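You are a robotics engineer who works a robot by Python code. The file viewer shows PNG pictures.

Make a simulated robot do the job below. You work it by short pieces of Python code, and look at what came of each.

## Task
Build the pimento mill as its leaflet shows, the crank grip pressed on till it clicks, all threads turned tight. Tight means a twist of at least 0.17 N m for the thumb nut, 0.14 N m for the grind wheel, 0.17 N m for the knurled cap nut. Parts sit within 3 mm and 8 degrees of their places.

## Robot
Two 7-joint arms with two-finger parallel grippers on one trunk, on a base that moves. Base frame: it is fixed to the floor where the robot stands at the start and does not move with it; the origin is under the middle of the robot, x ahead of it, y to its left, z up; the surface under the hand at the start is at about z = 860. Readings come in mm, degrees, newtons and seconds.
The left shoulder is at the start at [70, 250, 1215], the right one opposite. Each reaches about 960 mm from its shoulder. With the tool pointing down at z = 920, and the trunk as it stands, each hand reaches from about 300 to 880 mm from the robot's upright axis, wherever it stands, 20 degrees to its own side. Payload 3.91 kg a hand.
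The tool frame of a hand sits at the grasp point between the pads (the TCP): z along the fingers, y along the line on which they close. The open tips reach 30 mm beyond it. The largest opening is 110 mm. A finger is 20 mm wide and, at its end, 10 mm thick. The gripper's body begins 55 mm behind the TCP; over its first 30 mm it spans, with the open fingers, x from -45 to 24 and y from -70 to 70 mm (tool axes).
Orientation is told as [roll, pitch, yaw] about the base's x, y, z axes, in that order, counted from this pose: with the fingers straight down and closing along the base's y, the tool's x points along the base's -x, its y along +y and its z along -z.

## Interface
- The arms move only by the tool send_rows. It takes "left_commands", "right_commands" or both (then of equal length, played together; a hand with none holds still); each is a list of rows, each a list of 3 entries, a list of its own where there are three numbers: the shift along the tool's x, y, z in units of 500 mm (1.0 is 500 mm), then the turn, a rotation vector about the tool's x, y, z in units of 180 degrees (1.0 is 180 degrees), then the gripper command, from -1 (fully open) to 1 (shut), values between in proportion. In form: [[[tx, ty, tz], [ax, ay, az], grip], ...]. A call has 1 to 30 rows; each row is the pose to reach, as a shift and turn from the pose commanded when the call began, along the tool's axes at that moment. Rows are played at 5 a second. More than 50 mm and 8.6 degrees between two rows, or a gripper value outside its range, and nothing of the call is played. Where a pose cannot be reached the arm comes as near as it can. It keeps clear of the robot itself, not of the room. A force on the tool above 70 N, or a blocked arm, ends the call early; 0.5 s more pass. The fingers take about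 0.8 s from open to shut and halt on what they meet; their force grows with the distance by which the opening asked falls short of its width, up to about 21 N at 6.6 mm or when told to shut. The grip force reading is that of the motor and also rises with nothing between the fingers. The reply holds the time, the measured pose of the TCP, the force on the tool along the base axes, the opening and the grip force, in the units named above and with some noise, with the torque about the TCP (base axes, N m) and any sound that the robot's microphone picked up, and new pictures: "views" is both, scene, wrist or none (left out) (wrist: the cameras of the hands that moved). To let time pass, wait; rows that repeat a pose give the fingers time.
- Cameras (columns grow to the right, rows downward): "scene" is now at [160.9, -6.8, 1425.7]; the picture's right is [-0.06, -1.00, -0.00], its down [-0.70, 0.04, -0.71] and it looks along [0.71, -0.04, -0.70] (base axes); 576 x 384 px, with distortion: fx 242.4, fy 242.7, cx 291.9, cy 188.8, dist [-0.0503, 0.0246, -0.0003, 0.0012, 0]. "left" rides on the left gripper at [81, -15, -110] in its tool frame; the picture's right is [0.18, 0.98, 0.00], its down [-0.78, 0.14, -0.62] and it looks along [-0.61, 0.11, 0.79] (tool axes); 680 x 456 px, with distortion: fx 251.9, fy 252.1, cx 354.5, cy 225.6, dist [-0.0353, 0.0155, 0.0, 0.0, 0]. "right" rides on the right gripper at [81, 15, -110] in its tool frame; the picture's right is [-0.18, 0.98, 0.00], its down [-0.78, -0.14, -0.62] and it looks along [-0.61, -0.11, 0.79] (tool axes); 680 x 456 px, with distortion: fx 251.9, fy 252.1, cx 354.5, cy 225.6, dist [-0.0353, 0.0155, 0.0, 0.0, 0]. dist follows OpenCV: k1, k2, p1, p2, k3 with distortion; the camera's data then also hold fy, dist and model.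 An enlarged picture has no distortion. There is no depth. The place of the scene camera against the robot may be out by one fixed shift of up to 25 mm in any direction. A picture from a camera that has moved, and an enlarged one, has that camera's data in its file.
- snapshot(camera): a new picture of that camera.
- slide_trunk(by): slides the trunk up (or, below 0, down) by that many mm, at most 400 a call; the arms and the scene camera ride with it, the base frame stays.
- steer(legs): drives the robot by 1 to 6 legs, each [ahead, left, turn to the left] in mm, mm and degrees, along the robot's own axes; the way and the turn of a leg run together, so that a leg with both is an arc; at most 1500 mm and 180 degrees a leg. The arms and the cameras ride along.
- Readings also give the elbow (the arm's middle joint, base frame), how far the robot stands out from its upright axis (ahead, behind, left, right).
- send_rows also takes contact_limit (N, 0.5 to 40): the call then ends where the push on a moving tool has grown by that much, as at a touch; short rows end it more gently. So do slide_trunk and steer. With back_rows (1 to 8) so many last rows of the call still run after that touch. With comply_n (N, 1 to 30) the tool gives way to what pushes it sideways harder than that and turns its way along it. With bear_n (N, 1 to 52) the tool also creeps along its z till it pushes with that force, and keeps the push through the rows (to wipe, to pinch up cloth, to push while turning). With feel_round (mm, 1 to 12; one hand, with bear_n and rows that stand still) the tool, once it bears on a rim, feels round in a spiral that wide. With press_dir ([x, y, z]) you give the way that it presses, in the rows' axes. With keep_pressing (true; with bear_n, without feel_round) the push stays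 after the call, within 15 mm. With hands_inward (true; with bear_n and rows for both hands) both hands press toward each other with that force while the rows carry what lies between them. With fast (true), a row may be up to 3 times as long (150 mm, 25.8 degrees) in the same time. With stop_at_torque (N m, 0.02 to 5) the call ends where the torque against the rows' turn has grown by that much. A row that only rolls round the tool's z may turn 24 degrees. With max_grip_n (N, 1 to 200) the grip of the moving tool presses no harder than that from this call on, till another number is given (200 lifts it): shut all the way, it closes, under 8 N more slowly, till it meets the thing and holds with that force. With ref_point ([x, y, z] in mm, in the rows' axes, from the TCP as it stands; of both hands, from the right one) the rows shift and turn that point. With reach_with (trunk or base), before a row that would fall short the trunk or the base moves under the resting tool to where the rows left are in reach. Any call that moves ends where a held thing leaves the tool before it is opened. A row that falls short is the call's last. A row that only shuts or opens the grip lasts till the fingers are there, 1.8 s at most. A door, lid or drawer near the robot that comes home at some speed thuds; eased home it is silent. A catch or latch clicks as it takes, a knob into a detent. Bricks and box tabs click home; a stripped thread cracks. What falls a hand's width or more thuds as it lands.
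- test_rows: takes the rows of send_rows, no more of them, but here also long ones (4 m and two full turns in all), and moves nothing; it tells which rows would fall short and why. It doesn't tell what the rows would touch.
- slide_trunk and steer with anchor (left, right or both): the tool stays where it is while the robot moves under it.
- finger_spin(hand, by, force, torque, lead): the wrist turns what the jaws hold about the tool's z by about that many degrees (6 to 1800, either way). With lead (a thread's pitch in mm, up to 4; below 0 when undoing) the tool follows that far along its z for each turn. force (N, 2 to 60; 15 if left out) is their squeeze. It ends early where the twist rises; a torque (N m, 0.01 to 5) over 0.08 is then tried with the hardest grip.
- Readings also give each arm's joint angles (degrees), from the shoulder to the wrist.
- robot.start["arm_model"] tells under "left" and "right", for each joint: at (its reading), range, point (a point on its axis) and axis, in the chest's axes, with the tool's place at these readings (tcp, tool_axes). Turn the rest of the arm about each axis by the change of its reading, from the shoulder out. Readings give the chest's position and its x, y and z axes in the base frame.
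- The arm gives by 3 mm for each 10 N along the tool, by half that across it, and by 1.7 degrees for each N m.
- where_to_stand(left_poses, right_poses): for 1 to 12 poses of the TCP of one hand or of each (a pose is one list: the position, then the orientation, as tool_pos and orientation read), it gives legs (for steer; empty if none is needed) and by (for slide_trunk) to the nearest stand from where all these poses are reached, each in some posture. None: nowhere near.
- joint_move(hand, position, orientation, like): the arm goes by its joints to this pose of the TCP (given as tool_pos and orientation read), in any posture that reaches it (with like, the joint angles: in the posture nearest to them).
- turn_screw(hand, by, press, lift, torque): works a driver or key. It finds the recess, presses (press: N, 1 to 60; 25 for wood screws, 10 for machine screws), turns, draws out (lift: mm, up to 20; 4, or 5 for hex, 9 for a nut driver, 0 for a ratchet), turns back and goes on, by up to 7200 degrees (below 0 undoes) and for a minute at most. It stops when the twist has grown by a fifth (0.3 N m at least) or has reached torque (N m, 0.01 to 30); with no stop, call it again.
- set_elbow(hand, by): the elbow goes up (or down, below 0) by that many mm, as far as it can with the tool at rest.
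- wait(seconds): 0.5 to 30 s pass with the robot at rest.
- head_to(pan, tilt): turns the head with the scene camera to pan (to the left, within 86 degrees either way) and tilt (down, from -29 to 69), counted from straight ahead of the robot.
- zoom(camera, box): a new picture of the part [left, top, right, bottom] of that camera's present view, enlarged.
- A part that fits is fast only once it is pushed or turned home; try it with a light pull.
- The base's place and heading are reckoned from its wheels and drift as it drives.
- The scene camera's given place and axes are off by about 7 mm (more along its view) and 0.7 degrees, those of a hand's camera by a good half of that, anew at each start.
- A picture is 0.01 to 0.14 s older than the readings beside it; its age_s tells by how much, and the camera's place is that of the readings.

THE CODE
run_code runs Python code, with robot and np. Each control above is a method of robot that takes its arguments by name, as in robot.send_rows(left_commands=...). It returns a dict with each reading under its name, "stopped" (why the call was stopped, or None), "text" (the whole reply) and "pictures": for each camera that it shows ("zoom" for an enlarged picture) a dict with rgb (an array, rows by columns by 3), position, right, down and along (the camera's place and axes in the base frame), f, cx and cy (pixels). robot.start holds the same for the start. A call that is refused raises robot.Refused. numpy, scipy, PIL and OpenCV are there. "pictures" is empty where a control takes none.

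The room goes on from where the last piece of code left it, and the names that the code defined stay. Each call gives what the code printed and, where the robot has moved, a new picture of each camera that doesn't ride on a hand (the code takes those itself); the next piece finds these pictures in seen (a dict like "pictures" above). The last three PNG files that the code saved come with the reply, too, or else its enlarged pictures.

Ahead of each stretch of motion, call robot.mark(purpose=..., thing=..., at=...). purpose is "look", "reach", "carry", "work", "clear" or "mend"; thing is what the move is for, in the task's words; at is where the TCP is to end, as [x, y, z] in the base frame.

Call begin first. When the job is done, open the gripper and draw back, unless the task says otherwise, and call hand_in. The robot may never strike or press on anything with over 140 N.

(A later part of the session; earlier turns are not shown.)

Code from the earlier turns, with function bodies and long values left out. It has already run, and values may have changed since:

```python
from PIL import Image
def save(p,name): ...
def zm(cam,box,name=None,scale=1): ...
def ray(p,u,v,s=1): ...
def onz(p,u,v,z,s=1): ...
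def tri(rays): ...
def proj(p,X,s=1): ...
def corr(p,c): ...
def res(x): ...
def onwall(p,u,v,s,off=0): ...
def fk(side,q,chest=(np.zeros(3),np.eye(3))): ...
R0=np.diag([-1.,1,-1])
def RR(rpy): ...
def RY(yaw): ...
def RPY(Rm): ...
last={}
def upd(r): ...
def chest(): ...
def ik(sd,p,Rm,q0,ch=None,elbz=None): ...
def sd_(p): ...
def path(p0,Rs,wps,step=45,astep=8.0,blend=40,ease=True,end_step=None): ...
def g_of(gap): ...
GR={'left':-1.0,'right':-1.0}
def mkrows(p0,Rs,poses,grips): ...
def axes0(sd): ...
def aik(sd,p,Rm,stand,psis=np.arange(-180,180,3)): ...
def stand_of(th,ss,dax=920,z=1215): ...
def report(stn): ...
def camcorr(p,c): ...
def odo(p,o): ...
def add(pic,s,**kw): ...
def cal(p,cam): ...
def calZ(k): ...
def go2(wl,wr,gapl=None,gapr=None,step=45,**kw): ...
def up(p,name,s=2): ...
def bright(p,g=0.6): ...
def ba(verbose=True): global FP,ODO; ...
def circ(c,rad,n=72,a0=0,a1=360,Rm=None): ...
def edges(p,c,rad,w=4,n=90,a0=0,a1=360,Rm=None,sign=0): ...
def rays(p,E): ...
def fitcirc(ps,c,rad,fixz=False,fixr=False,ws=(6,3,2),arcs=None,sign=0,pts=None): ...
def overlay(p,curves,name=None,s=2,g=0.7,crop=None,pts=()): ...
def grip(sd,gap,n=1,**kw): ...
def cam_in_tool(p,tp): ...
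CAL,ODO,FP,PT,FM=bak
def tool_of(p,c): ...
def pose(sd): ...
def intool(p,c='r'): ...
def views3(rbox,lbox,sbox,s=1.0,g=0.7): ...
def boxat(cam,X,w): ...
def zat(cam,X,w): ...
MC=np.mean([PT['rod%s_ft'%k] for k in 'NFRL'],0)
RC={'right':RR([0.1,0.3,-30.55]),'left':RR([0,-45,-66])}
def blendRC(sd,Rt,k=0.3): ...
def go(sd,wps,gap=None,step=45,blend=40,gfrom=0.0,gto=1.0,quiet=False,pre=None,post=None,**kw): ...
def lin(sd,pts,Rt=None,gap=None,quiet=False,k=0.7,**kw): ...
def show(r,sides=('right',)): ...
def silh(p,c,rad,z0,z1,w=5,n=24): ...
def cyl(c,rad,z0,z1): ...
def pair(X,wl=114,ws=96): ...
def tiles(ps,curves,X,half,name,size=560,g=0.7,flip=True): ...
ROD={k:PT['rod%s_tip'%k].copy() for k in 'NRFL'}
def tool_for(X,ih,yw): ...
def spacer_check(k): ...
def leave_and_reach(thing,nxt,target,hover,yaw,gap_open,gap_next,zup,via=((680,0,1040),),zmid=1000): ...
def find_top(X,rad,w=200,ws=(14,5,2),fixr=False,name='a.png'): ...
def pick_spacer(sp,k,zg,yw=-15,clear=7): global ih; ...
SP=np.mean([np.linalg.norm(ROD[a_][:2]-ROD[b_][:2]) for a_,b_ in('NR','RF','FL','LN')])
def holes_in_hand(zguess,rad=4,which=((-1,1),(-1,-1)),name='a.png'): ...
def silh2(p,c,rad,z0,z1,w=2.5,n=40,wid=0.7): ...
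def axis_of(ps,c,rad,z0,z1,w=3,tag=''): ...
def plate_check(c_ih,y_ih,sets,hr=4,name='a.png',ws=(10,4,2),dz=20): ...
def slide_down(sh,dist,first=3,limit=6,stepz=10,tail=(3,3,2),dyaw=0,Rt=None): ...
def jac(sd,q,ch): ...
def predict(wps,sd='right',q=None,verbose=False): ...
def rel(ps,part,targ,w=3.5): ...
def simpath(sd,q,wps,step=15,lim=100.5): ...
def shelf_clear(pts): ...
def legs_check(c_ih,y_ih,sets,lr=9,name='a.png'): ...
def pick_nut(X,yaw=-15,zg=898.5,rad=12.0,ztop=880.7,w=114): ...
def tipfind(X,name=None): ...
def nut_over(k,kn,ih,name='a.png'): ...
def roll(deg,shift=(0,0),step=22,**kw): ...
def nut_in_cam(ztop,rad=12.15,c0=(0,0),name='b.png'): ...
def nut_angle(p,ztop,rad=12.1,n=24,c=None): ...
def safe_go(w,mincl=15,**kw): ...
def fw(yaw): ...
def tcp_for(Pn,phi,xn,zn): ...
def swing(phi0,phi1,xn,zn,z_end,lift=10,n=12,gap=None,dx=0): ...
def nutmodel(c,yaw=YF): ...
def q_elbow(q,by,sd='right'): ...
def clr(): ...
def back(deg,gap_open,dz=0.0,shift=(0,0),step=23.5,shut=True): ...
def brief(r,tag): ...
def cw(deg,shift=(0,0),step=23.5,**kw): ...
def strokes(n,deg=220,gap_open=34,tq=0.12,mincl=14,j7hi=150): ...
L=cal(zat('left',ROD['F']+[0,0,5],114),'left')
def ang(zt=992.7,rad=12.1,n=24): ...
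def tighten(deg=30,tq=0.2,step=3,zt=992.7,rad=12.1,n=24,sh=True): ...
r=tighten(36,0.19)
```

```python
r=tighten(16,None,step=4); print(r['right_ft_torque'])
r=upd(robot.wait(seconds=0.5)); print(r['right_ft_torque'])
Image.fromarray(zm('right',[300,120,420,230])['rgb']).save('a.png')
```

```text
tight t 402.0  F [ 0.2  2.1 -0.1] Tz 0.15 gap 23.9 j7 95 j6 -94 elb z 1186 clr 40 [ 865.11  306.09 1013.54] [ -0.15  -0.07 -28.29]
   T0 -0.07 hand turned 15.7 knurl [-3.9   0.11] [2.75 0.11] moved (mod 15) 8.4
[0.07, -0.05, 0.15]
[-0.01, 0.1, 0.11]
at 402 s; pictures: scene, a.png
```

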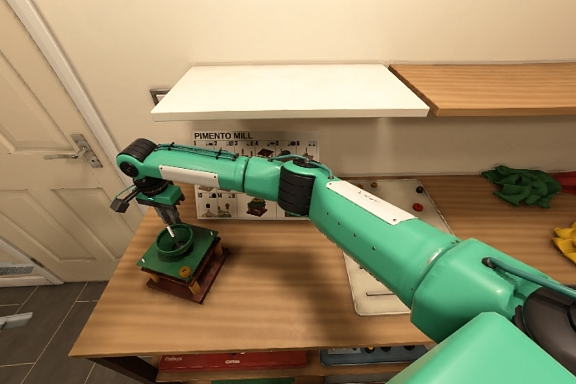

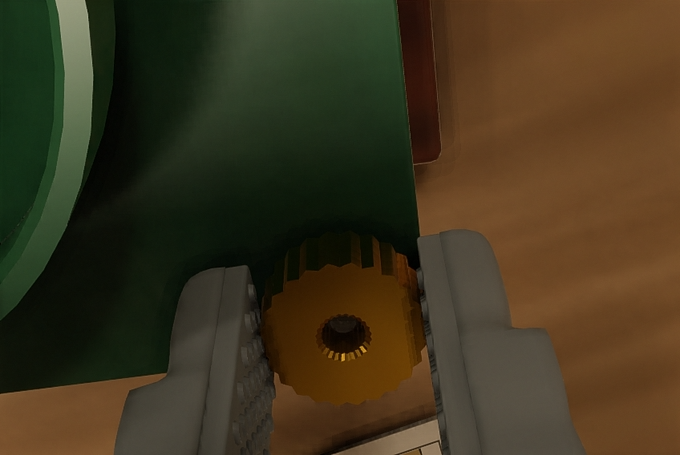

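```python
r=tighten(26,None,step=6.5); print(r['right_ft_torque'])
Image.fromarray(zm('right',[300,120,420,230])['rgb']).save('a.png')
```

```text
tight t 403.7  F [1.7 0.  0.4] Tz 0.09 gap 23.5 j7 121 j6 -95 elb z 1181 clr 43 [ 864.15  305.99 1013.48] [  0.13  -0.22 -54.44]
   T0 0.11 hand turned 26.1 knurl [2.86 0.11] [2.25 0.11] moved (mod 15) 0.6
[-0.03, 0.13, 0.09]
at 404 s; pictures: scene, a.png
```

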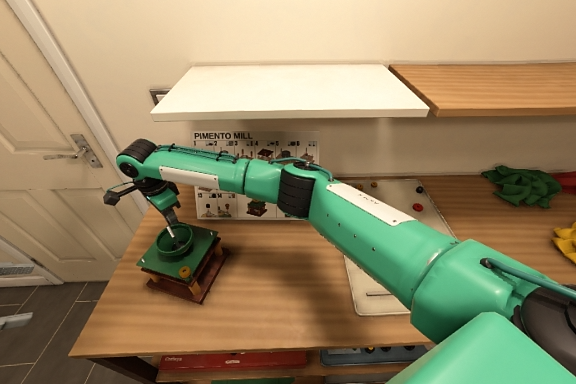

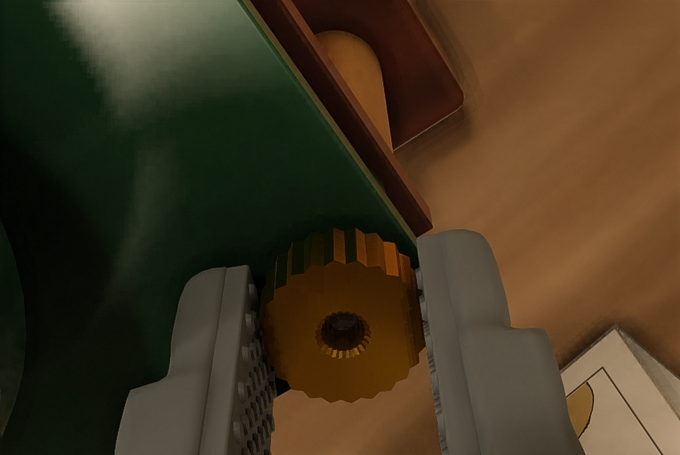

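```python
r=tighten(14,0.13,step=3.5,sh=False); print(r['right_ft_torque'])
```

```text
tight t 405.2  F [2.5 2.  0.5] Tz 0.1 gap 24.0 j7 134 j6 -96 elb z 1175 clr 43 [ 865.03  305.29 1013.84] [  0.22  -0.21 -68.24]
   T0 0.09 hand turned 13.8 knurl [2.37 0.11] [1.55 0.11] moved (mod 15) 0.8
[0.04, -0.04, 0.1]
at 405 s; pictures: scene, 890_zoom.png, 895_zoom.png
```

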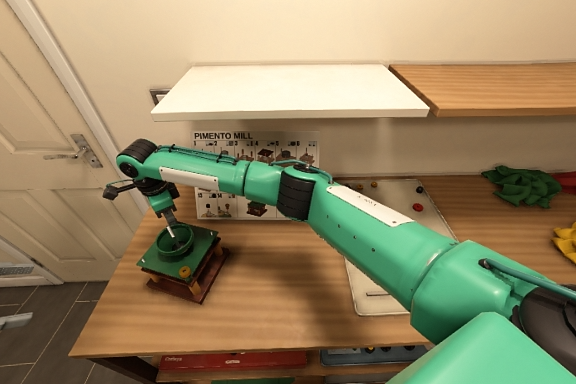

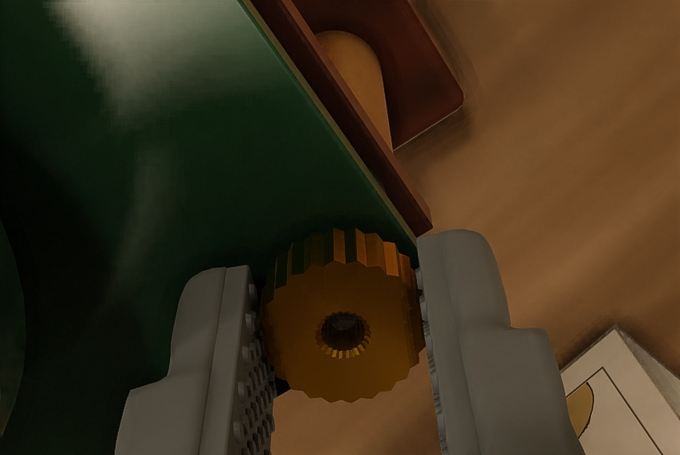

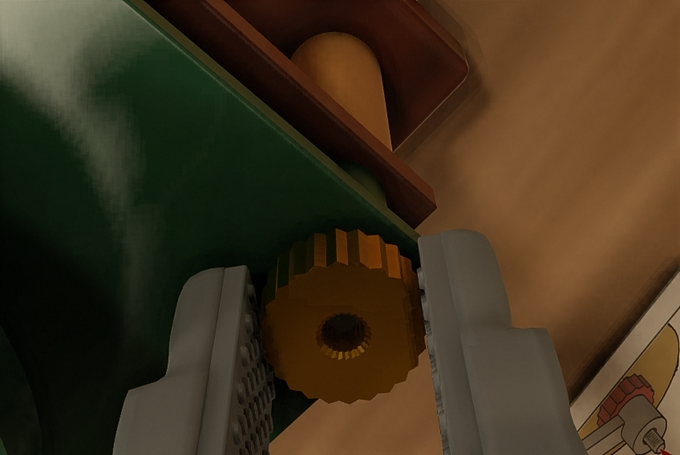

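```python
F=np.array(last['right_ft_force'])
r=back(75,34,dz=4.0,shift=np.clip(0.15*F[:2],-1,1)); brief(r,'back'); print(r['right_grasp_force'])
r=tighten(20,0.2,step=4)
Image.fromarray(zm('right',[300,120,420,230])['rgb']).save('a.png')
```

```text
back t 407.6  F [-0.6 -0.3  0.4] Tz 0.05 gap 23.6 j7 61 j6 -92 elb z 1194 clr 42 [ 866.07  305.91 1009.8 ] [0.15 0.04 6.61]
21.0
tight t 408.5 stopped in row 2 (right hand): the torque grew by the amount F [ 0.2 -0.4 -0.2] Tz -0.01 gap 23.6 j7 63 j6 -92 elb z 1193 clr 43 [ 865.69  305.55 1009.34] [-0.03 -0.02  4.64]
   T0 0.05 hand turned 2.0 knurl [1.46 0.13] [0.6  0.13] moved (mod 15) 0.9
at 408 s; pictures: scene, a.png
```

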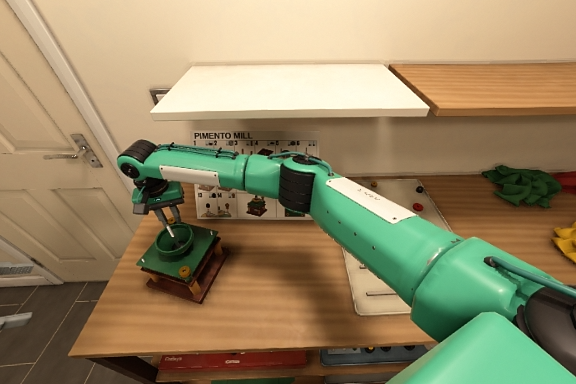

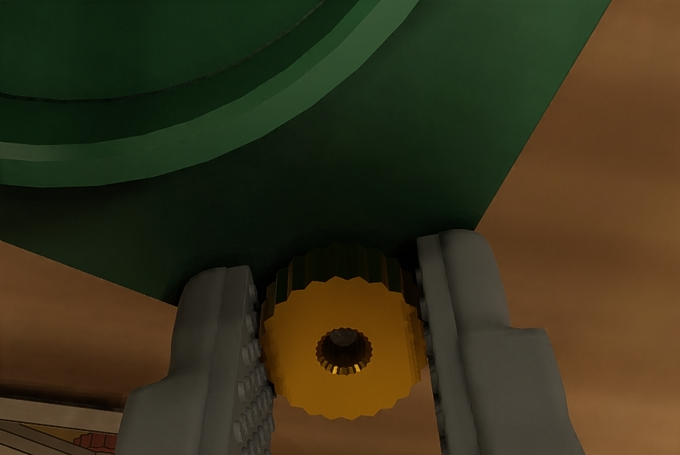

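```python
r=tighten(11,None,step=3.7,sh=False); print(r['right_ft_torque'])
L=cal(zat('left',ROD['F']+[0,0,5],114),'left'); tiles([L],[],ROD['F']+[0,0,5],28,'a.png')
print(PT)
```

```text
tight t 409.5  F [-0.5  0.6 -0.4] Tz 0.11 gap 24.0 j7 73 j6 -93 elb z 1186 clr 43 [ 865.56  305.86 1009.25] [ 0.17  0.   -6.13]
   T0 -0.01 hand turned 10.8 knurl [0.68 0.13] [0.62 0.1 ] moved (mod 15) 0.1
[0.04, 0.02, 0.11]
{'rodN_tip': array([695.58, 263.35, 987.3 ]), 'rodN_ft': array([695.34, 263.55, 884.4 ]), 'rodL_ft': array([759.31, 370.04, 884.39]), 'rodF_tip': array([865.42, 306.34, 987.04]), 'rodF_ft': array([865.37, 306.39, 884.58]), 'rodR_tip': array([801.95, 200.09, 987.19]), 'rodR_ft': array([801.89, 200.16, 884.49]), 'cN': array([667.53, 256.72, 881.81]), 'cR': array([808.89, 170.99, 884.  ]), 'cL': array([750.85, 398.88, 883.21]), 'cF': array([897.53, 314.46, 880.97]), 'phNL': array([ 561.91, -170.44,  883.96]), 'phNR': array([ 535.5 , -291.6 ,  883.97]), 'phFL': array([ 683.  , -196.92,  883.92]), 'phFR': array([ 656.68, -318.15,  883.88]), 'pcNL': array([ 552.14, -155.14,  883.75]), 'pcNR': array([ 520.37, -301.43,  883.74]), 'pcFL': array([ 698.07, -187.02,  883.92]), 'pcFR': array([ 666.18, -333.45,  883.84]), 'washer': array([ 639.17, -355.61,  869.73]), 'lid': array([ 752.96, -236.34,  877.81]), 'nutB': array([ 707.27, -413.98,  880.75]), 'hhNL': array([ 768.52, -321.02,  892.54]), 'hhNR': array([ 742.07, -442.28,  892.56]), 'sp1': array([ 505.06, -463.12,  923.16]), 'sp2': array([ 553.91, -473.79,  923.06]), 'sp4': array([ 651.56, -494.91,  923.09]), 'nutA': array([ 515.25, -398.52,  880.8 ]), 'ring': array([ 613.16, -427.53,  888.67]), 'shaft_tip': array([ 982.64, -291.3 ,  980.17]), 'shaft_ft': array([ 985.01, -292.94,  890.18]), 'nutC': array([ 977.2 , -349.57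,  880.74]), 'nutD': array([ 976.43, -410.99,  880.88]), 'hub': array([ 881.04, -228.58,  883.58]), 'pin': array([ 847.31, -302.19,  889.19]), 'grip': array([ 923.46, -290.93,  908.05]), 'hhFL': array([ 889.44, -347.45,  892.53]), 'rodL_tip': array([759.13, 369.88, 987.17]), 'sp3': array([ 602.79, -484.36,  923.1 ]), 'shFR': array([ 754.76, -313.28, 1300.02]), 'shFRu': array([ 753.43, -313.74, 1281.54]), 'shW': array([ 749.4 , -333.67, 1299.16]), 'shWu': array([ 744.05, -331.79, 1283.61]), 'shWb': array([1060.  , -405.78, 1298.82]), 'lfTL': array([1126.58,  234.52, 1122.96]), 'lfTR': array([1004.72, -170.64, 1131.08]), 'lfBL': array([970.63, 270.29, 869.55]), 'tabBL': array([1226.52,  420.74,  860.72]), 'wheel': array([ 826.88, -510.1 ,  874.78]), 'hcFR': array([ 872.47, -483.87,  892.48]), 'hcFL': array([ 904.63, -337.64,  892.36])}
at 409 s; pictures: scene, a.png
```

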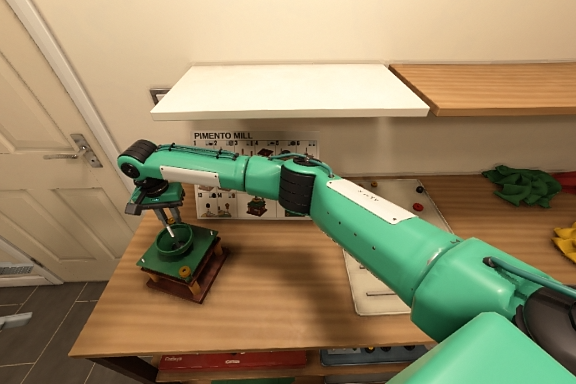

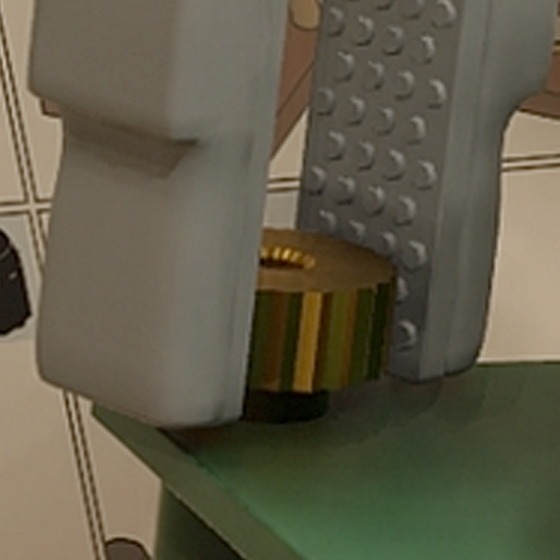

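```python
tp,_=pose('right'); XC=PT['nutC'].copy()
w=[((tp[0],tp[1],1032),None),((848,225,1026),RY(-12.5)),((790,120,1015),None),((810,-100,985),None),((945,-330,968),None),((XC[0],XC[1],950),None),((XC[0],XC[1],925),None)]
q,cl=predict(w)
o=simpath('right',last['right_joint angles'],w); print('wrist d at end',[np.round(sd_(x)) for x in o[-1][1][2]])
if cl>15:
    robot.mark(purpose='clear',thing='thumb nut',at=[float(tp[0]),float(tp[1]),1032]); grip('right',36)
    robot.mark(purpose='reach',thing='thumb nut',at=[float(XC[0]),float(XC[1]),898])
    r=go('right',w,gap=42,gfrom=0.3,blend=30)
    p=robot.snapshot(camera='right')['pictures']['right']; Image.fromarray(p['rgb']).save('a.png')
```

```text
end q [ 62.  56. -67.  52.  79. -79.  21.] elbow [ 615. -384. 1187.] min shelf clearance 22 at [ 854.  255. 1028.] elbow there [ 710.  -85. 1186.] min elbow z 1163
wrist d at end [array([  12.,  787., 1292.]), array([ -55.,  752., 1292.]), array([-116.,  653., 1261.]), array([-242.,  413., 1187.]), array([-218.,  298., 1161.]), array([-129.,   68., 1115.]), array([-129.,   68., 1060.])]
t 410.1 stopped: 
  right [ 865.7  305.7 1006.9] F [-1.   0.6 -0.9] T [0.01 0.   0.03] gap 36.0 0.0 q [ 74   3 -75  57  69 -93  73] elb [ 697  -28 1190]
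  >> stops so far: 1
t 415.3 stopped: 
  right [ 972.9 -350.3  923.6] F [-0.4  0.  -0.4] T [ 0.01 -0.02  0.02] gap 41.9 0.0 q [ 61  58 -67  55  79 -80  23] elb [ 609 -394 1188]
  >> stops so far: 1
   rows 20 true [ 972.34 -351.34  926.57] [  0.02   0.01 -12.82] err [-4.86 -1.77  1.57]
at 415 s; pictures: scene, a.png
```

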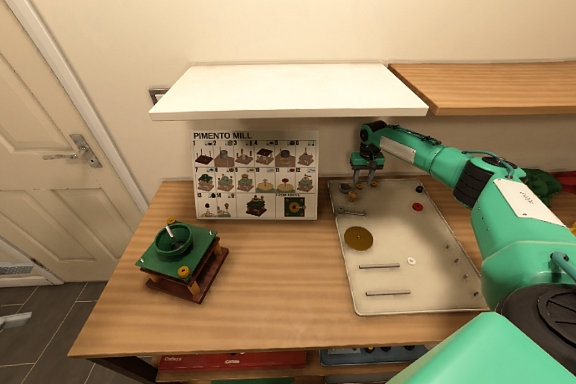

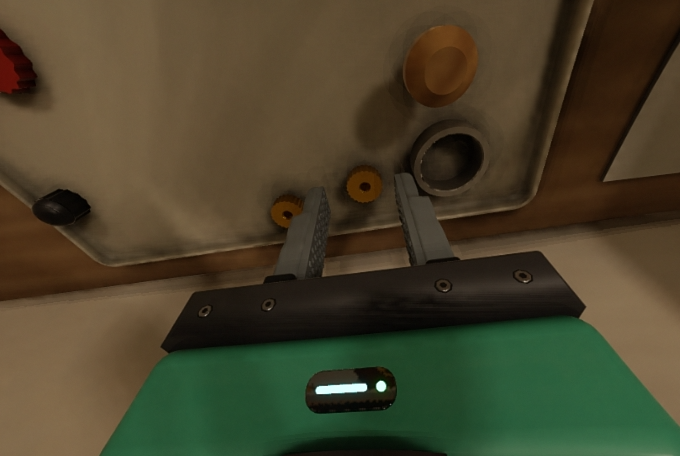

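```python
PICS={}
PICS['cap1']=cal(zat('right',np.array([900,-572,880.]),114),'right'); PICS['knob1']=cal(zat('right',PT['grip']-[0,0,15],150),'right'); PICS['nutD1']=cal(zat('right',PT['nutD'],114),'right')
def pick_nut(X,yaw=-12.5,zg=897.0,rad=12.0,ztop=880.7,w=114,gap=34):
    A=cal(zat('right',X*[1,1,0]+[0,0,ztop],w),'right'); f=fitcirc([A],X*[1,1,0]+[0,0,ztop],rad,fixz=True,ws=(20,8,4,3)); print('nut',f)
    assert abs(f[1]-rad)<0.5
    c=f[0]; tp,_=pose('right')
    r=go('right',[((c[0],c[1],min(tp[2]-4,zg+20)),RY(yaw)),((c[0],c[1],zg),None)],step=12,blend=6,gap=gap,gto=0.3,post=(None,4))
    gi=intool(zm('right',[300,130,420,230])); tp,_=pose('right')
    g=fitcirc([gi],[0,0,ztop-tp[2]],rad,fixz=True,ws=(20,8,4,3)); print('in hand',g,'z by pose',ztop-tp[2])
    overlay(gi,[circ(*g[:2])],'a.png',s=1.2)
    return f,g,r
f,g,r=pick_nut(XC)
NHI=g[0].copy()
Image.fromarray(np.hstack([bright(PICS['cap1'],0.6),bright(PICS['knob1'],0.6)])).save('b.png')
p=zm('scene',[330,100,426,164],'c.png')
```

```text
nut (array([ 977.19, -350.14,  880.7 ]), np.float64(12.196533414082324), 0.159, 85)
t 417.7 stopped: 
  right [ 978.4 -348.5  893.6] F [ 0.  -1.   3.5] T [-0.01  0.02 -0.04] gap 23.8 21.1 q [ 60  55 -68  50  79 -77  21] elb [ 616 -383 1173]
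  >> stops so far: 1
   rows 9 true [ 977.95 -348.39  896.85] [ -0.12  -0.02 -12.79] err [ 0.76  1.74 -0.15]
in hand (array([ -1.11,  -0.05, -16.15]), np.float64(12.240055534424629), 0.195, 86) z by pose -16.15488532956749
at 418 s; pictures: scene, a.png, b.png, c.png
```

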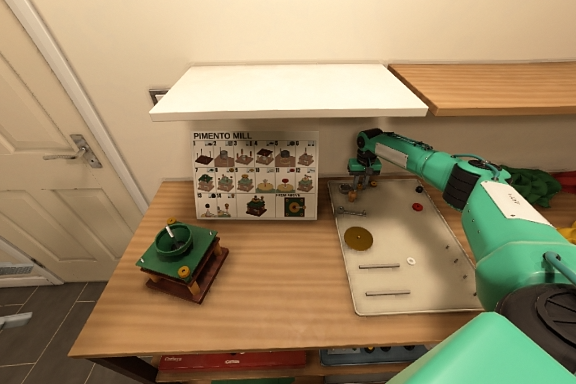

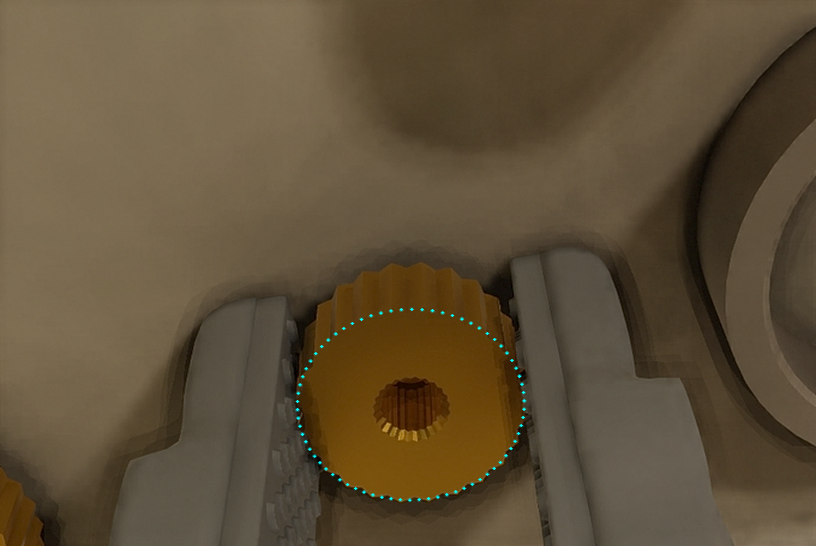

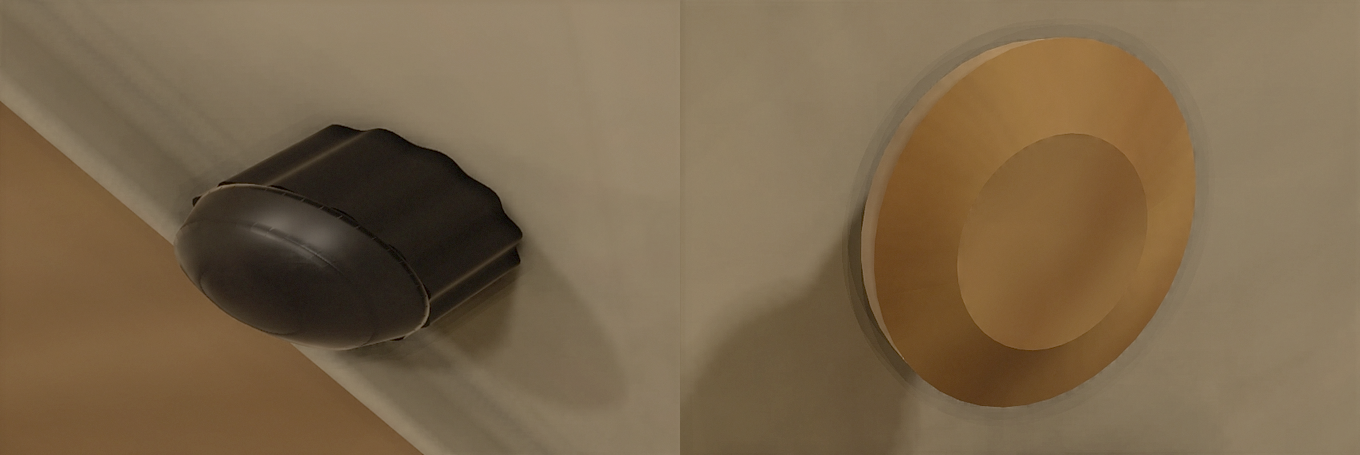

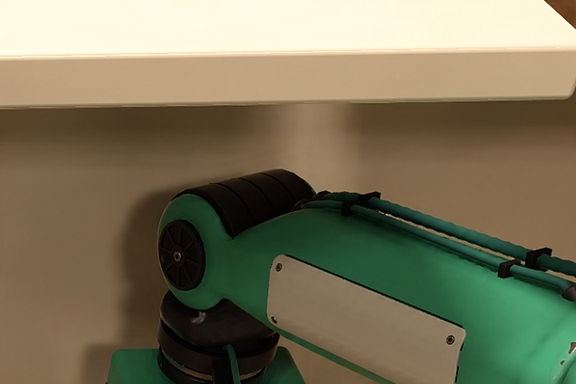

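```python
q=np.array(last['right_joint angles']); pF,RF,pts=fk('right',q,chest()); _,_,J=jac('right',q,chest()); ax6=J[3:,5]/np.linalg.norm(J[3:,5]); W=pts[5]+(pose('right')[0]-pF)
nrm=fw(-12.5); print('W',W,sd_(W),'axis',ax6,'axis.n',ax6@nrm)
S=cal(zat('scene',W,96),'scene'); Lp=cal(zat('left',W,114),'left')
e1=np.cross(ax6,[0,0,1.]); e1/=np.linalg.norm(e1); Rm=np.stack([e1,np.cross(ax6,e1),ax6],1)
cv_=[circ(W+ax6*h,36,Rm=Rm) for h in(-55,55)]
tiles([S,Lp],cv_,W,130,'a.png',size=700)
```

```text
W [ 977.53 -348.47 1086.86] [-128.23   67.53 1086.86] axis [ 0.14 -0.99 -0.  ] axis.n 0.35268364748697456
at 418 s; pictures: a.png
```

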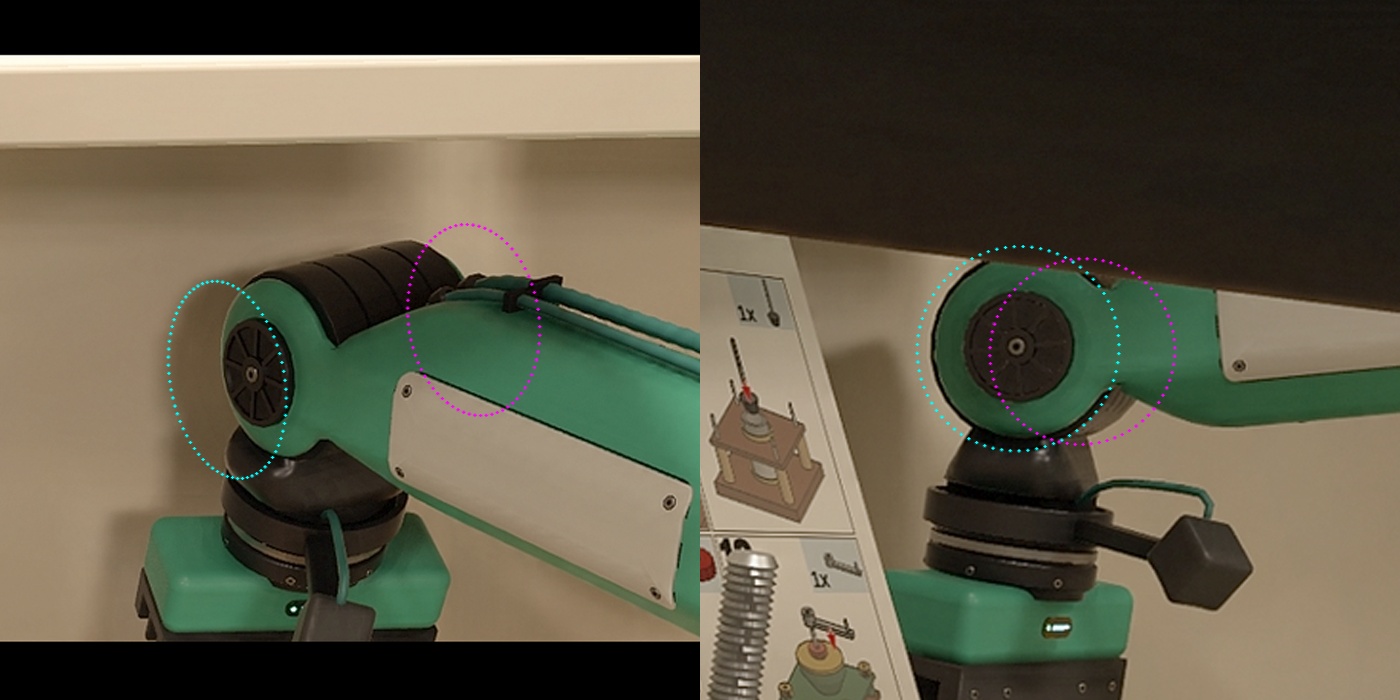

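```python
tp,_=pose('right'); HL=ROD['L']+[0,0,31.2+16]+6*fw(150)
w=[((tp[0],tp[1],940),None),((935,-350,962),None),((760,-150,955),RY(25)),((675,60,985),RY(70)),((668,180,1034),RY(100)),((680,320,1036),RY(135)),(HL,RY(150))]
_,cl=predict(w); ps=path(tp,RC['right'],w,step=36,blend=35); print(len(ps),[ (int(np.linalg.norm(p_[:2]-MC[:2])),int(p_[2])) for p_,_ in ps])
if cl>15:
    robot.mark(purpose='carry',thing='thumb nut',at=[float(v) for v in HL])
    r=go('right',w,step=36,blend=35)
    if not r['stopped']: sh=nut_over('L','N',NHI)
```

```text
end q [ 79.  -2. -83.  66.  77. -92. -67.] elbow [ 691.    8. 1216.] min shelf clearance 39 at [ 926. -339.  961.] elbow there [ 573. -434. 1209.] min elbow z 1157
29 [(663, 914), (660, 943), (650, 958), (624, 961), (593, 960), (563, 959), (533, 958), (505, 957), (477, 956), (449, 955), (421, 957), (390, 961), (359, 966), (329, 971), (300, 975), (273, 980), (247, 987), (221, 997), (195, 1010), (171, 1023), (148, 1032), (128, 1034), (112, 1034), (103, 1035), (100, 1035), (93, 1035), (86, 1034), (89, 1034), (91, 1034)]
t 424.7 stopped: 
  right [ 754.6  372.4 1032. ] F [-0.9  0.6 -0.1] T [0.   0.02 0.  ] gap 23.8 21.3 q [ 78  -2 -83  68  76 -92 -66] elb [ 694    1 1212]
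  >> stops so far: 1
   rows 29 true [ 755.73  373.05 1033.  ] [ -0.3   -0.16 149.53] err [ 1.8   0.17 -1.37]
tips (array([757.96, 368.42, 987.17]), np.float64(1.9745791690824257), 0.021, 88) (array([693.55, 261.25, 987.3 ]), np.float64(1.8109494135008994), 0.099, 71)
scale 0.9905206047237073 tip [758.55 367.98 988.62] nut bottom [ 756.62  372.75 1001.54] in hand (array([ -1.01,  -0.03, -16.15]), np.float64(12.193443229275477), 0.182, 87)
left need 0.51 (q 5.4 12.7) hand says -0.58
shift [  1.93  -4.78 -12.92]
at 425 s; pictures: scene, a.png
```

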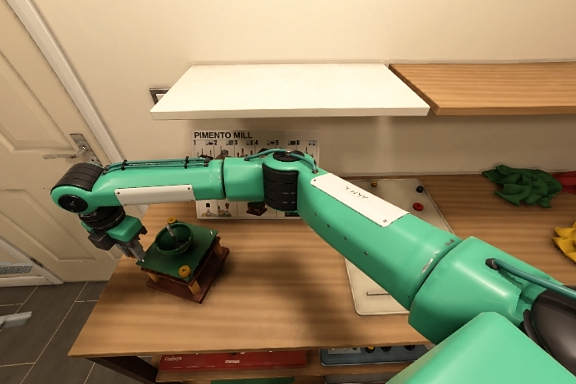

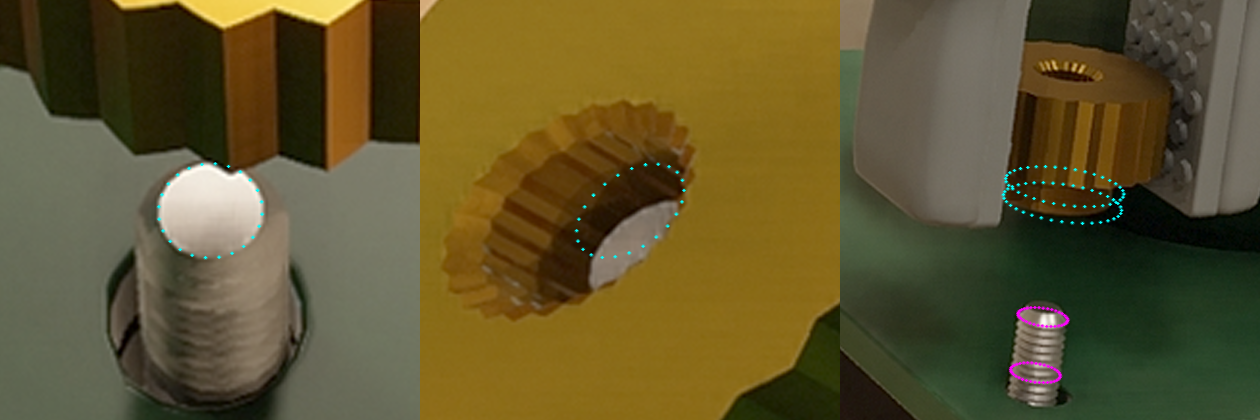

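```python
def nut_over(k,kn,ih,name='a.png'):
    tp,tR=pose('right')
    f,p=tipfind(ROD[k]); o=p['position']
    X=ROD[kn]*[1,1,0]+[0,0,992.7]; p2=cal(zat('right',X,114),'right'); f2=fitcirc([p2],X,12.1,fixz=True,ws=(20,8,4,3)); print('tip',f,'neighbour',f2)
    s=SP/np.linalg.norm((f[0]-f2[0])[:2]); T=o+(f[0]-o)*s
    gi=intool(zm('right',[300,130,420,230])); g=fitcirc([gi],ih,12.1,fixz=True,ws=(8,4,3)); nut=tp+tR@R0@g[0]; bot=nut+15.0*tR[:,2]
    print('scale',s,'tip',T,'nut bottom',bot,'in hand',g)
    L=cal(zat('left',ROD[k]+[0,0,12],114),'left')
    ob,lat,q=silh2(L,ROD[k],3,979,986,3); oa,_,qa=silh2(L,bot,6.8,bot[2]+1,bot[2]+2.5,3)
    print('left need %.2f (q %.1f %.1f)'%((ROD[k]+ob*lat-bot-oa*lat)@lat,qa,q),'hand says %.2f'%((T-bot)@lat),'unscaled %.2f'%((f[0]-bot)@lat),'lat',lat)
    ims=[]
    for pp,cv_,X,h in((p,[circ(*f[:2],n=24)],f[0],8),(p2,[circ(*f2[:2],n=48)],f2[0],18),(L,[cyl(bot+oa*lat,6.8,bot[2],bot[2]+2),cyl(ROD[k]+ob*lat,3,979,986)],ROD[k]+[0,0,12],25)):
        tiles([pp],cv_,X,h,name,size=420); ims.append(np.array(Image.open(name)))
    Image.fromarray(np.hstack(ims)).save(name)
    print('shift',T-bot); return T-bot
sh=nut_over('L','N',NHI)
```

```text
tip (array([757.96, 368.43, 987.17]), np.float64(1.974874337871568), 0.023, 88) neighbour (array([696.5 , 261.71, 992.7 ]), np.float64(12.07197055180971), 0.168, 81)
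scale 1.0056697447651406 tip [757.61 368.69 986.3 ] nut bottom [ 756.64  372.75 1001.84] in hand (array([ -1.02,  -0.04, -16.15]), np.float64(12.196302169659582), 0.193, 88)
left need 0.32 (q 3.6 13.5) hand says -1.09 unscaled -0.90 lat [0.88 0.48 0.  ]
shift [  0.97  -4.06 -15.55]
at 425 s; pictures: a.png
```

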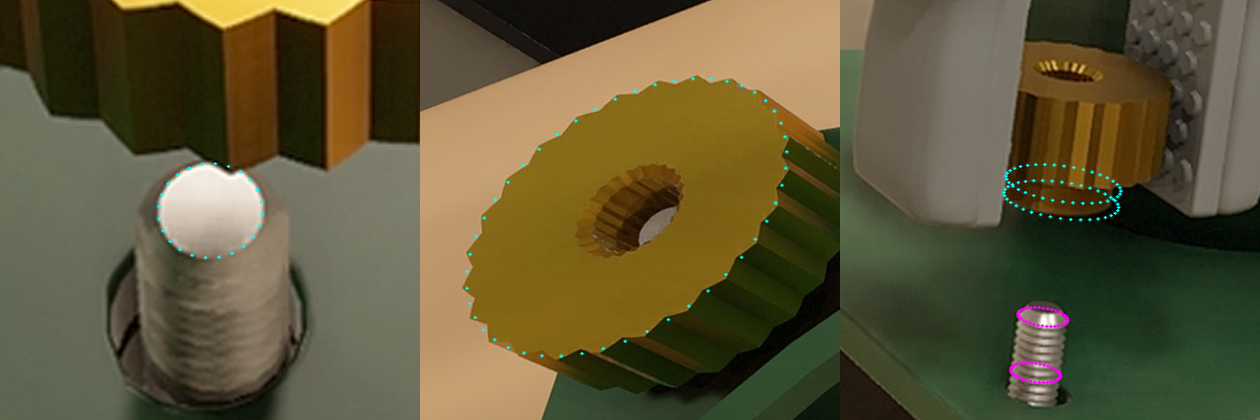

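```python
sh2=sh[:2]+0.9*np.array([0.88,0.48])
robot.mark(purpose='carry',thing='thumb nut',at=[758.5,369,1013])
r=slide_down(sh2,20.5,first=3,limit=4,stepz=4.5,tail=(2,2,2),Rt=RY(150))
L=cal(zat('left',ROD['L']+[0,0,5],114),'left'); tiles([L],[],ROD['L']+[0,0,5],28,'a.png')
```

```text
t 426.8 stopped: stopped in row 7 (right hand): the force on the tool changed by as much as was asked; the commanded pose now l
  right [ 757.2  369.6 1010.3] F [-2.8 -1.2  0.3] T [-0.06  0.03  0.01] gap 23.7 21.5 q [ 77  -2 -84  67  76 -91 -67] elb [ 692    5 1204]
  >> stops so far: 1
   true [ 757.9   370.   1011.53] [  0.33  -0.08 150.1 ]
   went 21.47346608114026
at 427 s; pictures: scene, a.png
```

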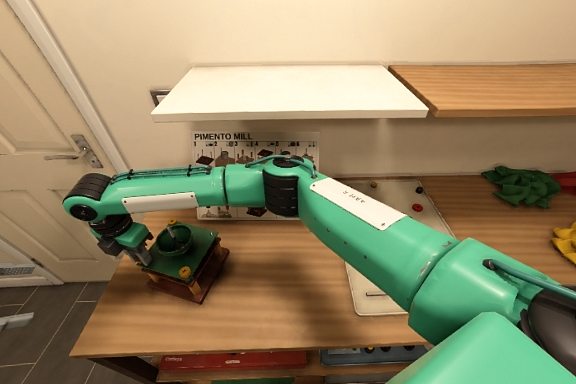

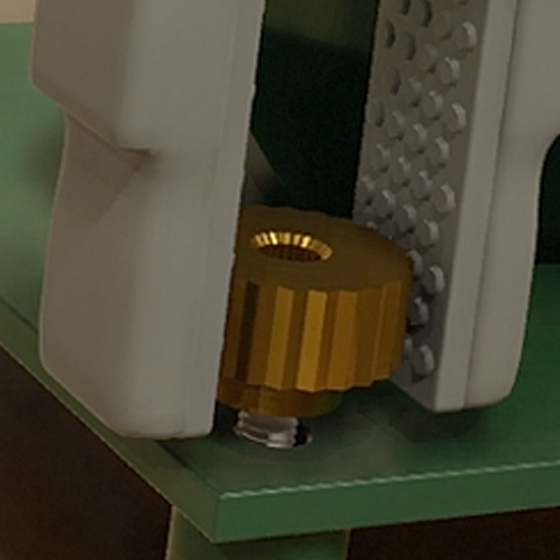

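```python
def strokes(n,zt,deg=220,gap_open=34,tq=0.12,mincl=14,j7hi=150,lead=0,gapmin=None):
    for i in range(n):
        F=np.array(last['right_ft_force']); j7=last['right_joint angles'][6]; z=pose('right')[0][2]
        zt_=zt-lead*i
        r=back(j7-(j7hi-deg),gap_open,dz=np.clip(0.6*(z-zt_)-0.3*F[2]+0.4*lead,-1.5,1.5),shift=np.clip(0.15*F[:2],-1,1)); brief(r,'back')
        if r['stopped'] or clr()<mincl or r['right_finger_gap']<(gapmin or gap_open-13): return r
        F=np.array(r['right_ft_force'])
        r=cw(deg,shift=np.clip(0.12*F[:2],-1,1),stop_at_torque=tq); brief(r,'cw  ')
        if r['stopped']: return r
    return r
robot.mark(purpose='work',thing='thumb nut',at=[757.6,369.5,1010])
F=np.array(last['right_ft_force'])
r=cw(215,shift=0.15*F[:2],step=22,bear_n=3,stop_at_torque=0.15,ref_point=[1.0,0,0]); brief(r,'first')
L=cal(zat('left',ROD['L']+[0,0,5],114),'left'); tiles([L],[],ROD['L']+[0,0,5],28,'a.png')
if not r['stopped']:
    r=strokes(2,1010.2)
    L=cal(zat('left',ROD['L']+[0,0,5],114),'left'); tiles([L],[],ROD['L']+[0,0,5],28,'b.png')
```

```text
first t 429.3  F [-1.   0.8  2.2] Tz 0.01 gap 23.7 j7 139 j6 -107 elb z 1110 clr 133 [ 758.32  367.8  1012.16] [ -0.27  -0.34 -64.8 ]
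back t 432.7  F [-0.3  1.1 -0.1] Tz 0.02 gap 23.7 j7 -62 j6 -92 elb z 1189 clr 94 [ 757.89  369.25 1010.41] [ -0.28  -0.1  144.44]
cw   t 435.1  F [-0.9  6.2  0.2] Tz 0.04 gap 23.7 j7 150 j6 -107 elb z 1107 clr 133 [ 758.05  369.5  1009.46] [ -0.17  -0.01 -75.78]
back t 439.1  F [0.2 1.9 0.6] Tz 0.03 gap 24.2 j7 -62 j6 -92 elb z 1193 clr 89 [ 758.49  369.62 1009.72] [  0.01   0.06 144.45]
cw   t 441.6  F [-2.6 -0.9  0. ] Tz 0.03 gap 23.8 j7 150 j6 -107 elb z 1107 clr 133 [ 757.26  368.35 1010.35] [ -0.03  -0.31 -76.4 ]
at 442 s; pictures: scene, a.png, b.png
```

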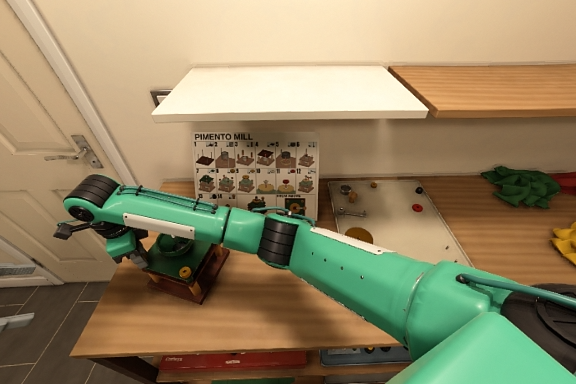

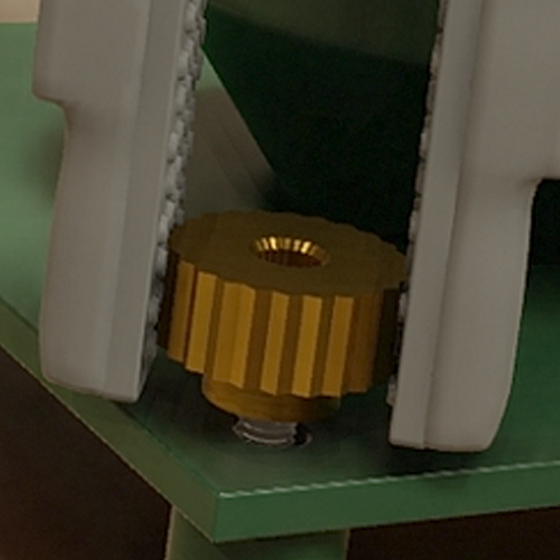

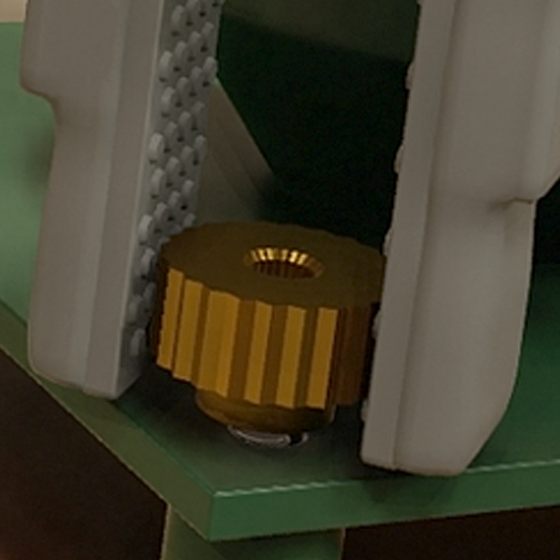

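```python
r=strokes(5,1010.2)
L=cal(zat('left',ROD['L']+[0,0,5],114),'left'); tiles([L],[],ROD['L']+[0,0,5],28,'a.png')
```

```text
back t 445.1  F [1.2 0.9 1.2] Tz 0.04 gap 23.8 j7 -61 j6 -92 elb z 1195 clr 89 [ 759.18  369.46 1011.57] [ -0.04  -0.11 144.27]
cw   t 447.7  F [ 0.2 -1.4 -0.2] Tz 0.0 gap 23.8 j7 150 j6 -106 elb z 1107 clr 132 [ 758.87  367.89 1011.32] [  0.09   0.04 -76.02]
back t 451.2  F [-0.1  0.  -0.2] Tz 0.04 gap 23.4 j7 -62 j6 -92 elb z 1191 clr 90 [ 758.73  369.59 1009.99] [ -0.09   0.03 144.57]
cw   t 453.7  F [-0.9 -1.2 -1. ] Tz -0.01 gap 23.4 j7 150 j6 -106 elb z 1106 clr 133 [ 759.26  367.28 1009.13] [  0.04   0.04 -75.95]
back t 457.2  F [1.4 1.7 0.1] Tz 0.06 gap 24.0 j7 -62 j6 -92 elb z 1196 clr 88 [ 759.39  369.8  1009.67] [ -0.1   -0.03 144.34]
cw   t 459.8  F [ 1.2 -2.6 -0.2] Tz -0.03 gap 23.9 j7 151 j6 -106 elb z 1109 clr 133 [ 757.75  368.88 1010.06] [  0.03   0.09 -75.79]
back t 463.4  F [-1.  -1.   0.8] Tz -0.03 gap 23.9 j7 -62 j6 -92 elb z 1198 clr 88 [ 758.97  369.39 1010.12] [  0.17  -0.12 145.31]
cw   t 465.5 stopped in row 9 (right hand): the torque grew by the amount F [-0.6  2.4  0.9] Tz -0.03 gap 23.2 j7 87 j6 -101 elb z 1139 clr 124 [ 758.85  368.44 1009.55] [-0.11  0.27 -8.29]
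at 466 s; pictures: scene, a.png
```

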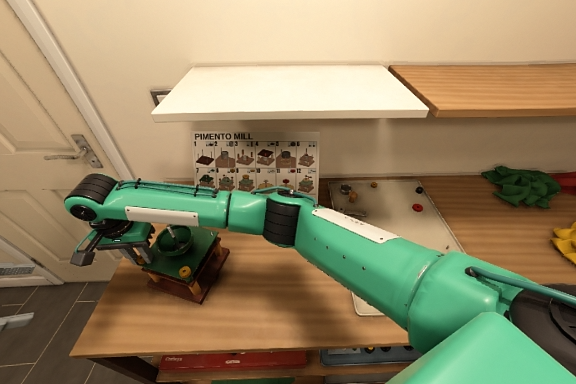

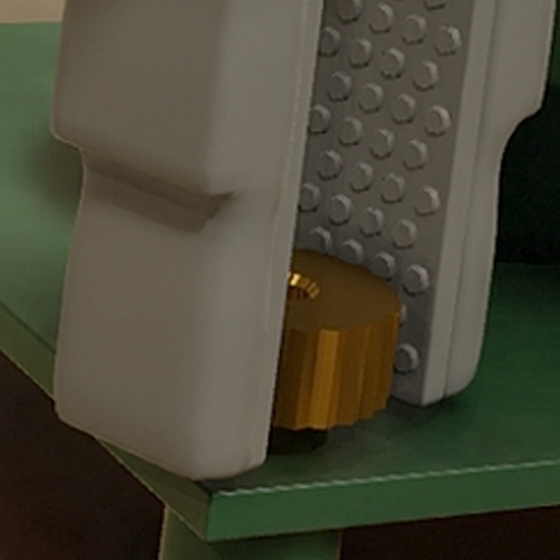

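```python
r=tighten(48,0.25,step=4); print(r['right_ft_torque'])
Image.fromarray(zm('right',[300,120,420,230])['rgb']).save('a.png')
```

```text
tight t 468.6 stopped in row 8 (right hand): the torque grew by the amount F [-0.8  2.7  0.4] Tz -0.02 gap 23.4 j7 112 j6 -103 elb z 1128 clr 128 [ 758.6   368.82 1011.22] [ -0.18   0.3  -34.68]
   T0 -0.03 hand turned 26.4 knurl [-0.57  0.12] [5.78 0.12] moved (mod 15) 8.6
[0.02, 0.06, -0.02]
at 469 s; pictures: scene, a.png
```

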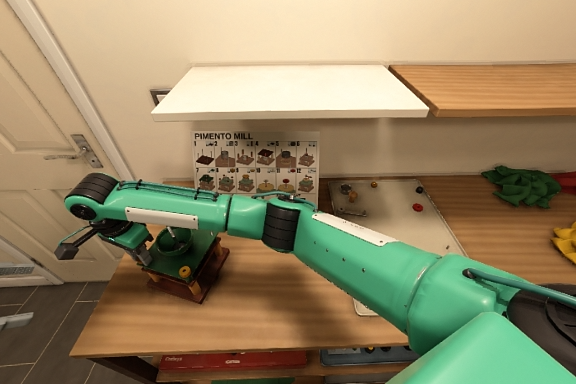

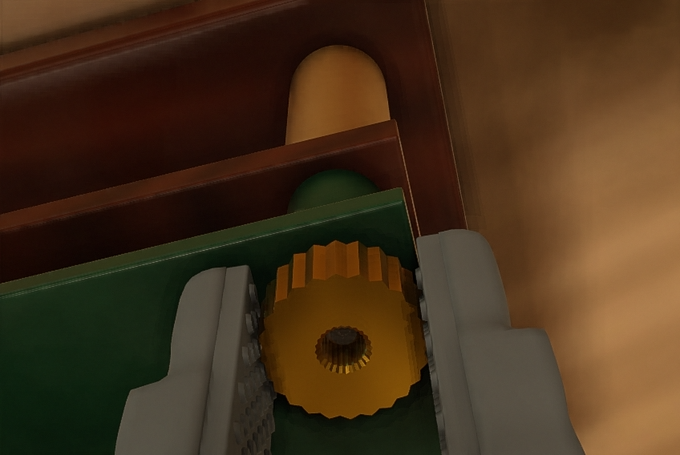

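```python
r=tighten(11,None,step=3.7,sh=False); print(r['right_ft_torque'])
Image.fromarray(zm('right',[300,120,420,230])['rgb']).save('a.png')
tp,_=pose('right'); XD=PT['nutD'].copy()
w=[((tp[0],tp[1],1036),None),((690,330,1036),None),((665,190,1034),RY(-30)),((690,0,995),RY(-20)),((800,-230,962),RY(-12.5)),((945,-400,955),None),((XD[0]-2,XD[1],945),None),((XD[0]-2,XD[1],925),None)]
q,cl=predict(w)
```

```text
tight t 469.5  F [-0.3 -2.   0.3] Tz 0.15 gap 24.0 j7 122 j6 -104 elb z 1123 clr 128 [ 759.97  367.39 1010.22] [ -0.42   0.28 -45.29]
   T0 -0.02 hand turned 10.6 knurl [5.79 0.13] [3.91 0.13] moved (mod 15) 1.9
[0.05, 0.0, 0.15]
end q [ 65.  58. -74.  43.  85. -77.  12.] elbow [ 615. -389. 1201.] min shelf clearance 31 at [ 941. -395.  955.] elbow there [ 580. -428. 1220.] min elbow z 1151
at 470 s; pictures: scene, a.png
```

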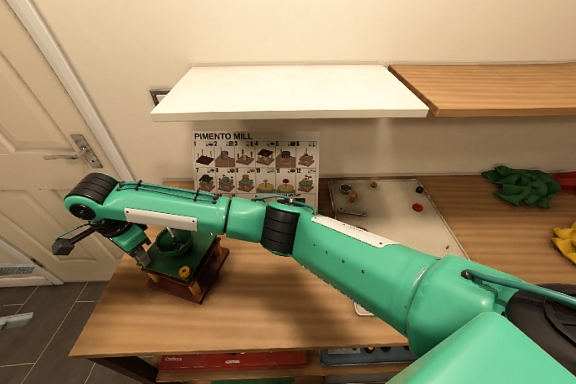

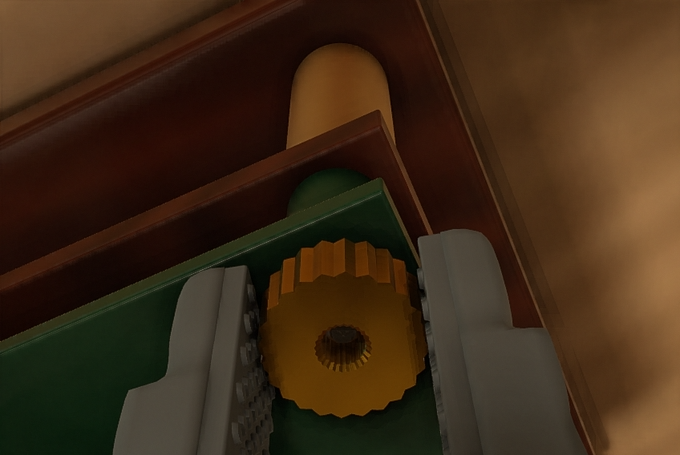

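```python
robot.mark(purpose='clear',thing='thumb nut',at=[float(tp[0]),float(tp[1]),1036]); grip('right',36)
robot.mark(purpose='reach',thing='thumb nut',at=[float(XD[0]),float(XD[1]),897])
r=go('right',w,gap=40,gfrom=0.3,blend=30)
p=robot.snapshot(camera='right')['pictures']['right']; Image.fromarray(p['rgb']).save('a.png')
W=pose('right')[0]+[0,0,190]; S=cal(zat('scene',W,96),'scene'); Image.fromarray(bright(S,0.7)).save('b.png')
PICS['cap2']=cal(zat('right',np.array([900,-572,880.]),114),'right'); PICS['knob2']=cal(zat('right',PT['grip']-[0,0,20],150),'right'); PICS['wheel2']=cal(zat('right',PT['wheel'],114),'right')
Image.fromarray(np.hstack([bright(PICS[k],0.6) for k in('cap2','knob2')])).save('c.png')
```

```text
t 470.4 stopped: 
  right [ 758.6  369.  1007.5] F [-0.4  0.9  0.3] T [-0.01  0.    0.  ] gap 35.7 0.0 q [  64   -6  -63   67   53 -104  122] elb [ 656   20 1124]
  >> stops so far: 1
t 476.4 stopped: 
  right [ 969.5 -412.9  919.7] F [-0.1 -0.5  0.4] T [-0.02 -0.04 -0.02] gap 39.7 0.0 q [ 64  60 -74  47  85 -76  14] elb [ 607 -402 1201]
  >> stops so far: 1
   rows 24 true [ 968.37 -412.48  921.09] [  0.11  -0.23 -12.74] err [-6.06 -1.49 -3.91]
at 476 s; pictures: scene, a.png, b.png, c.png
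```

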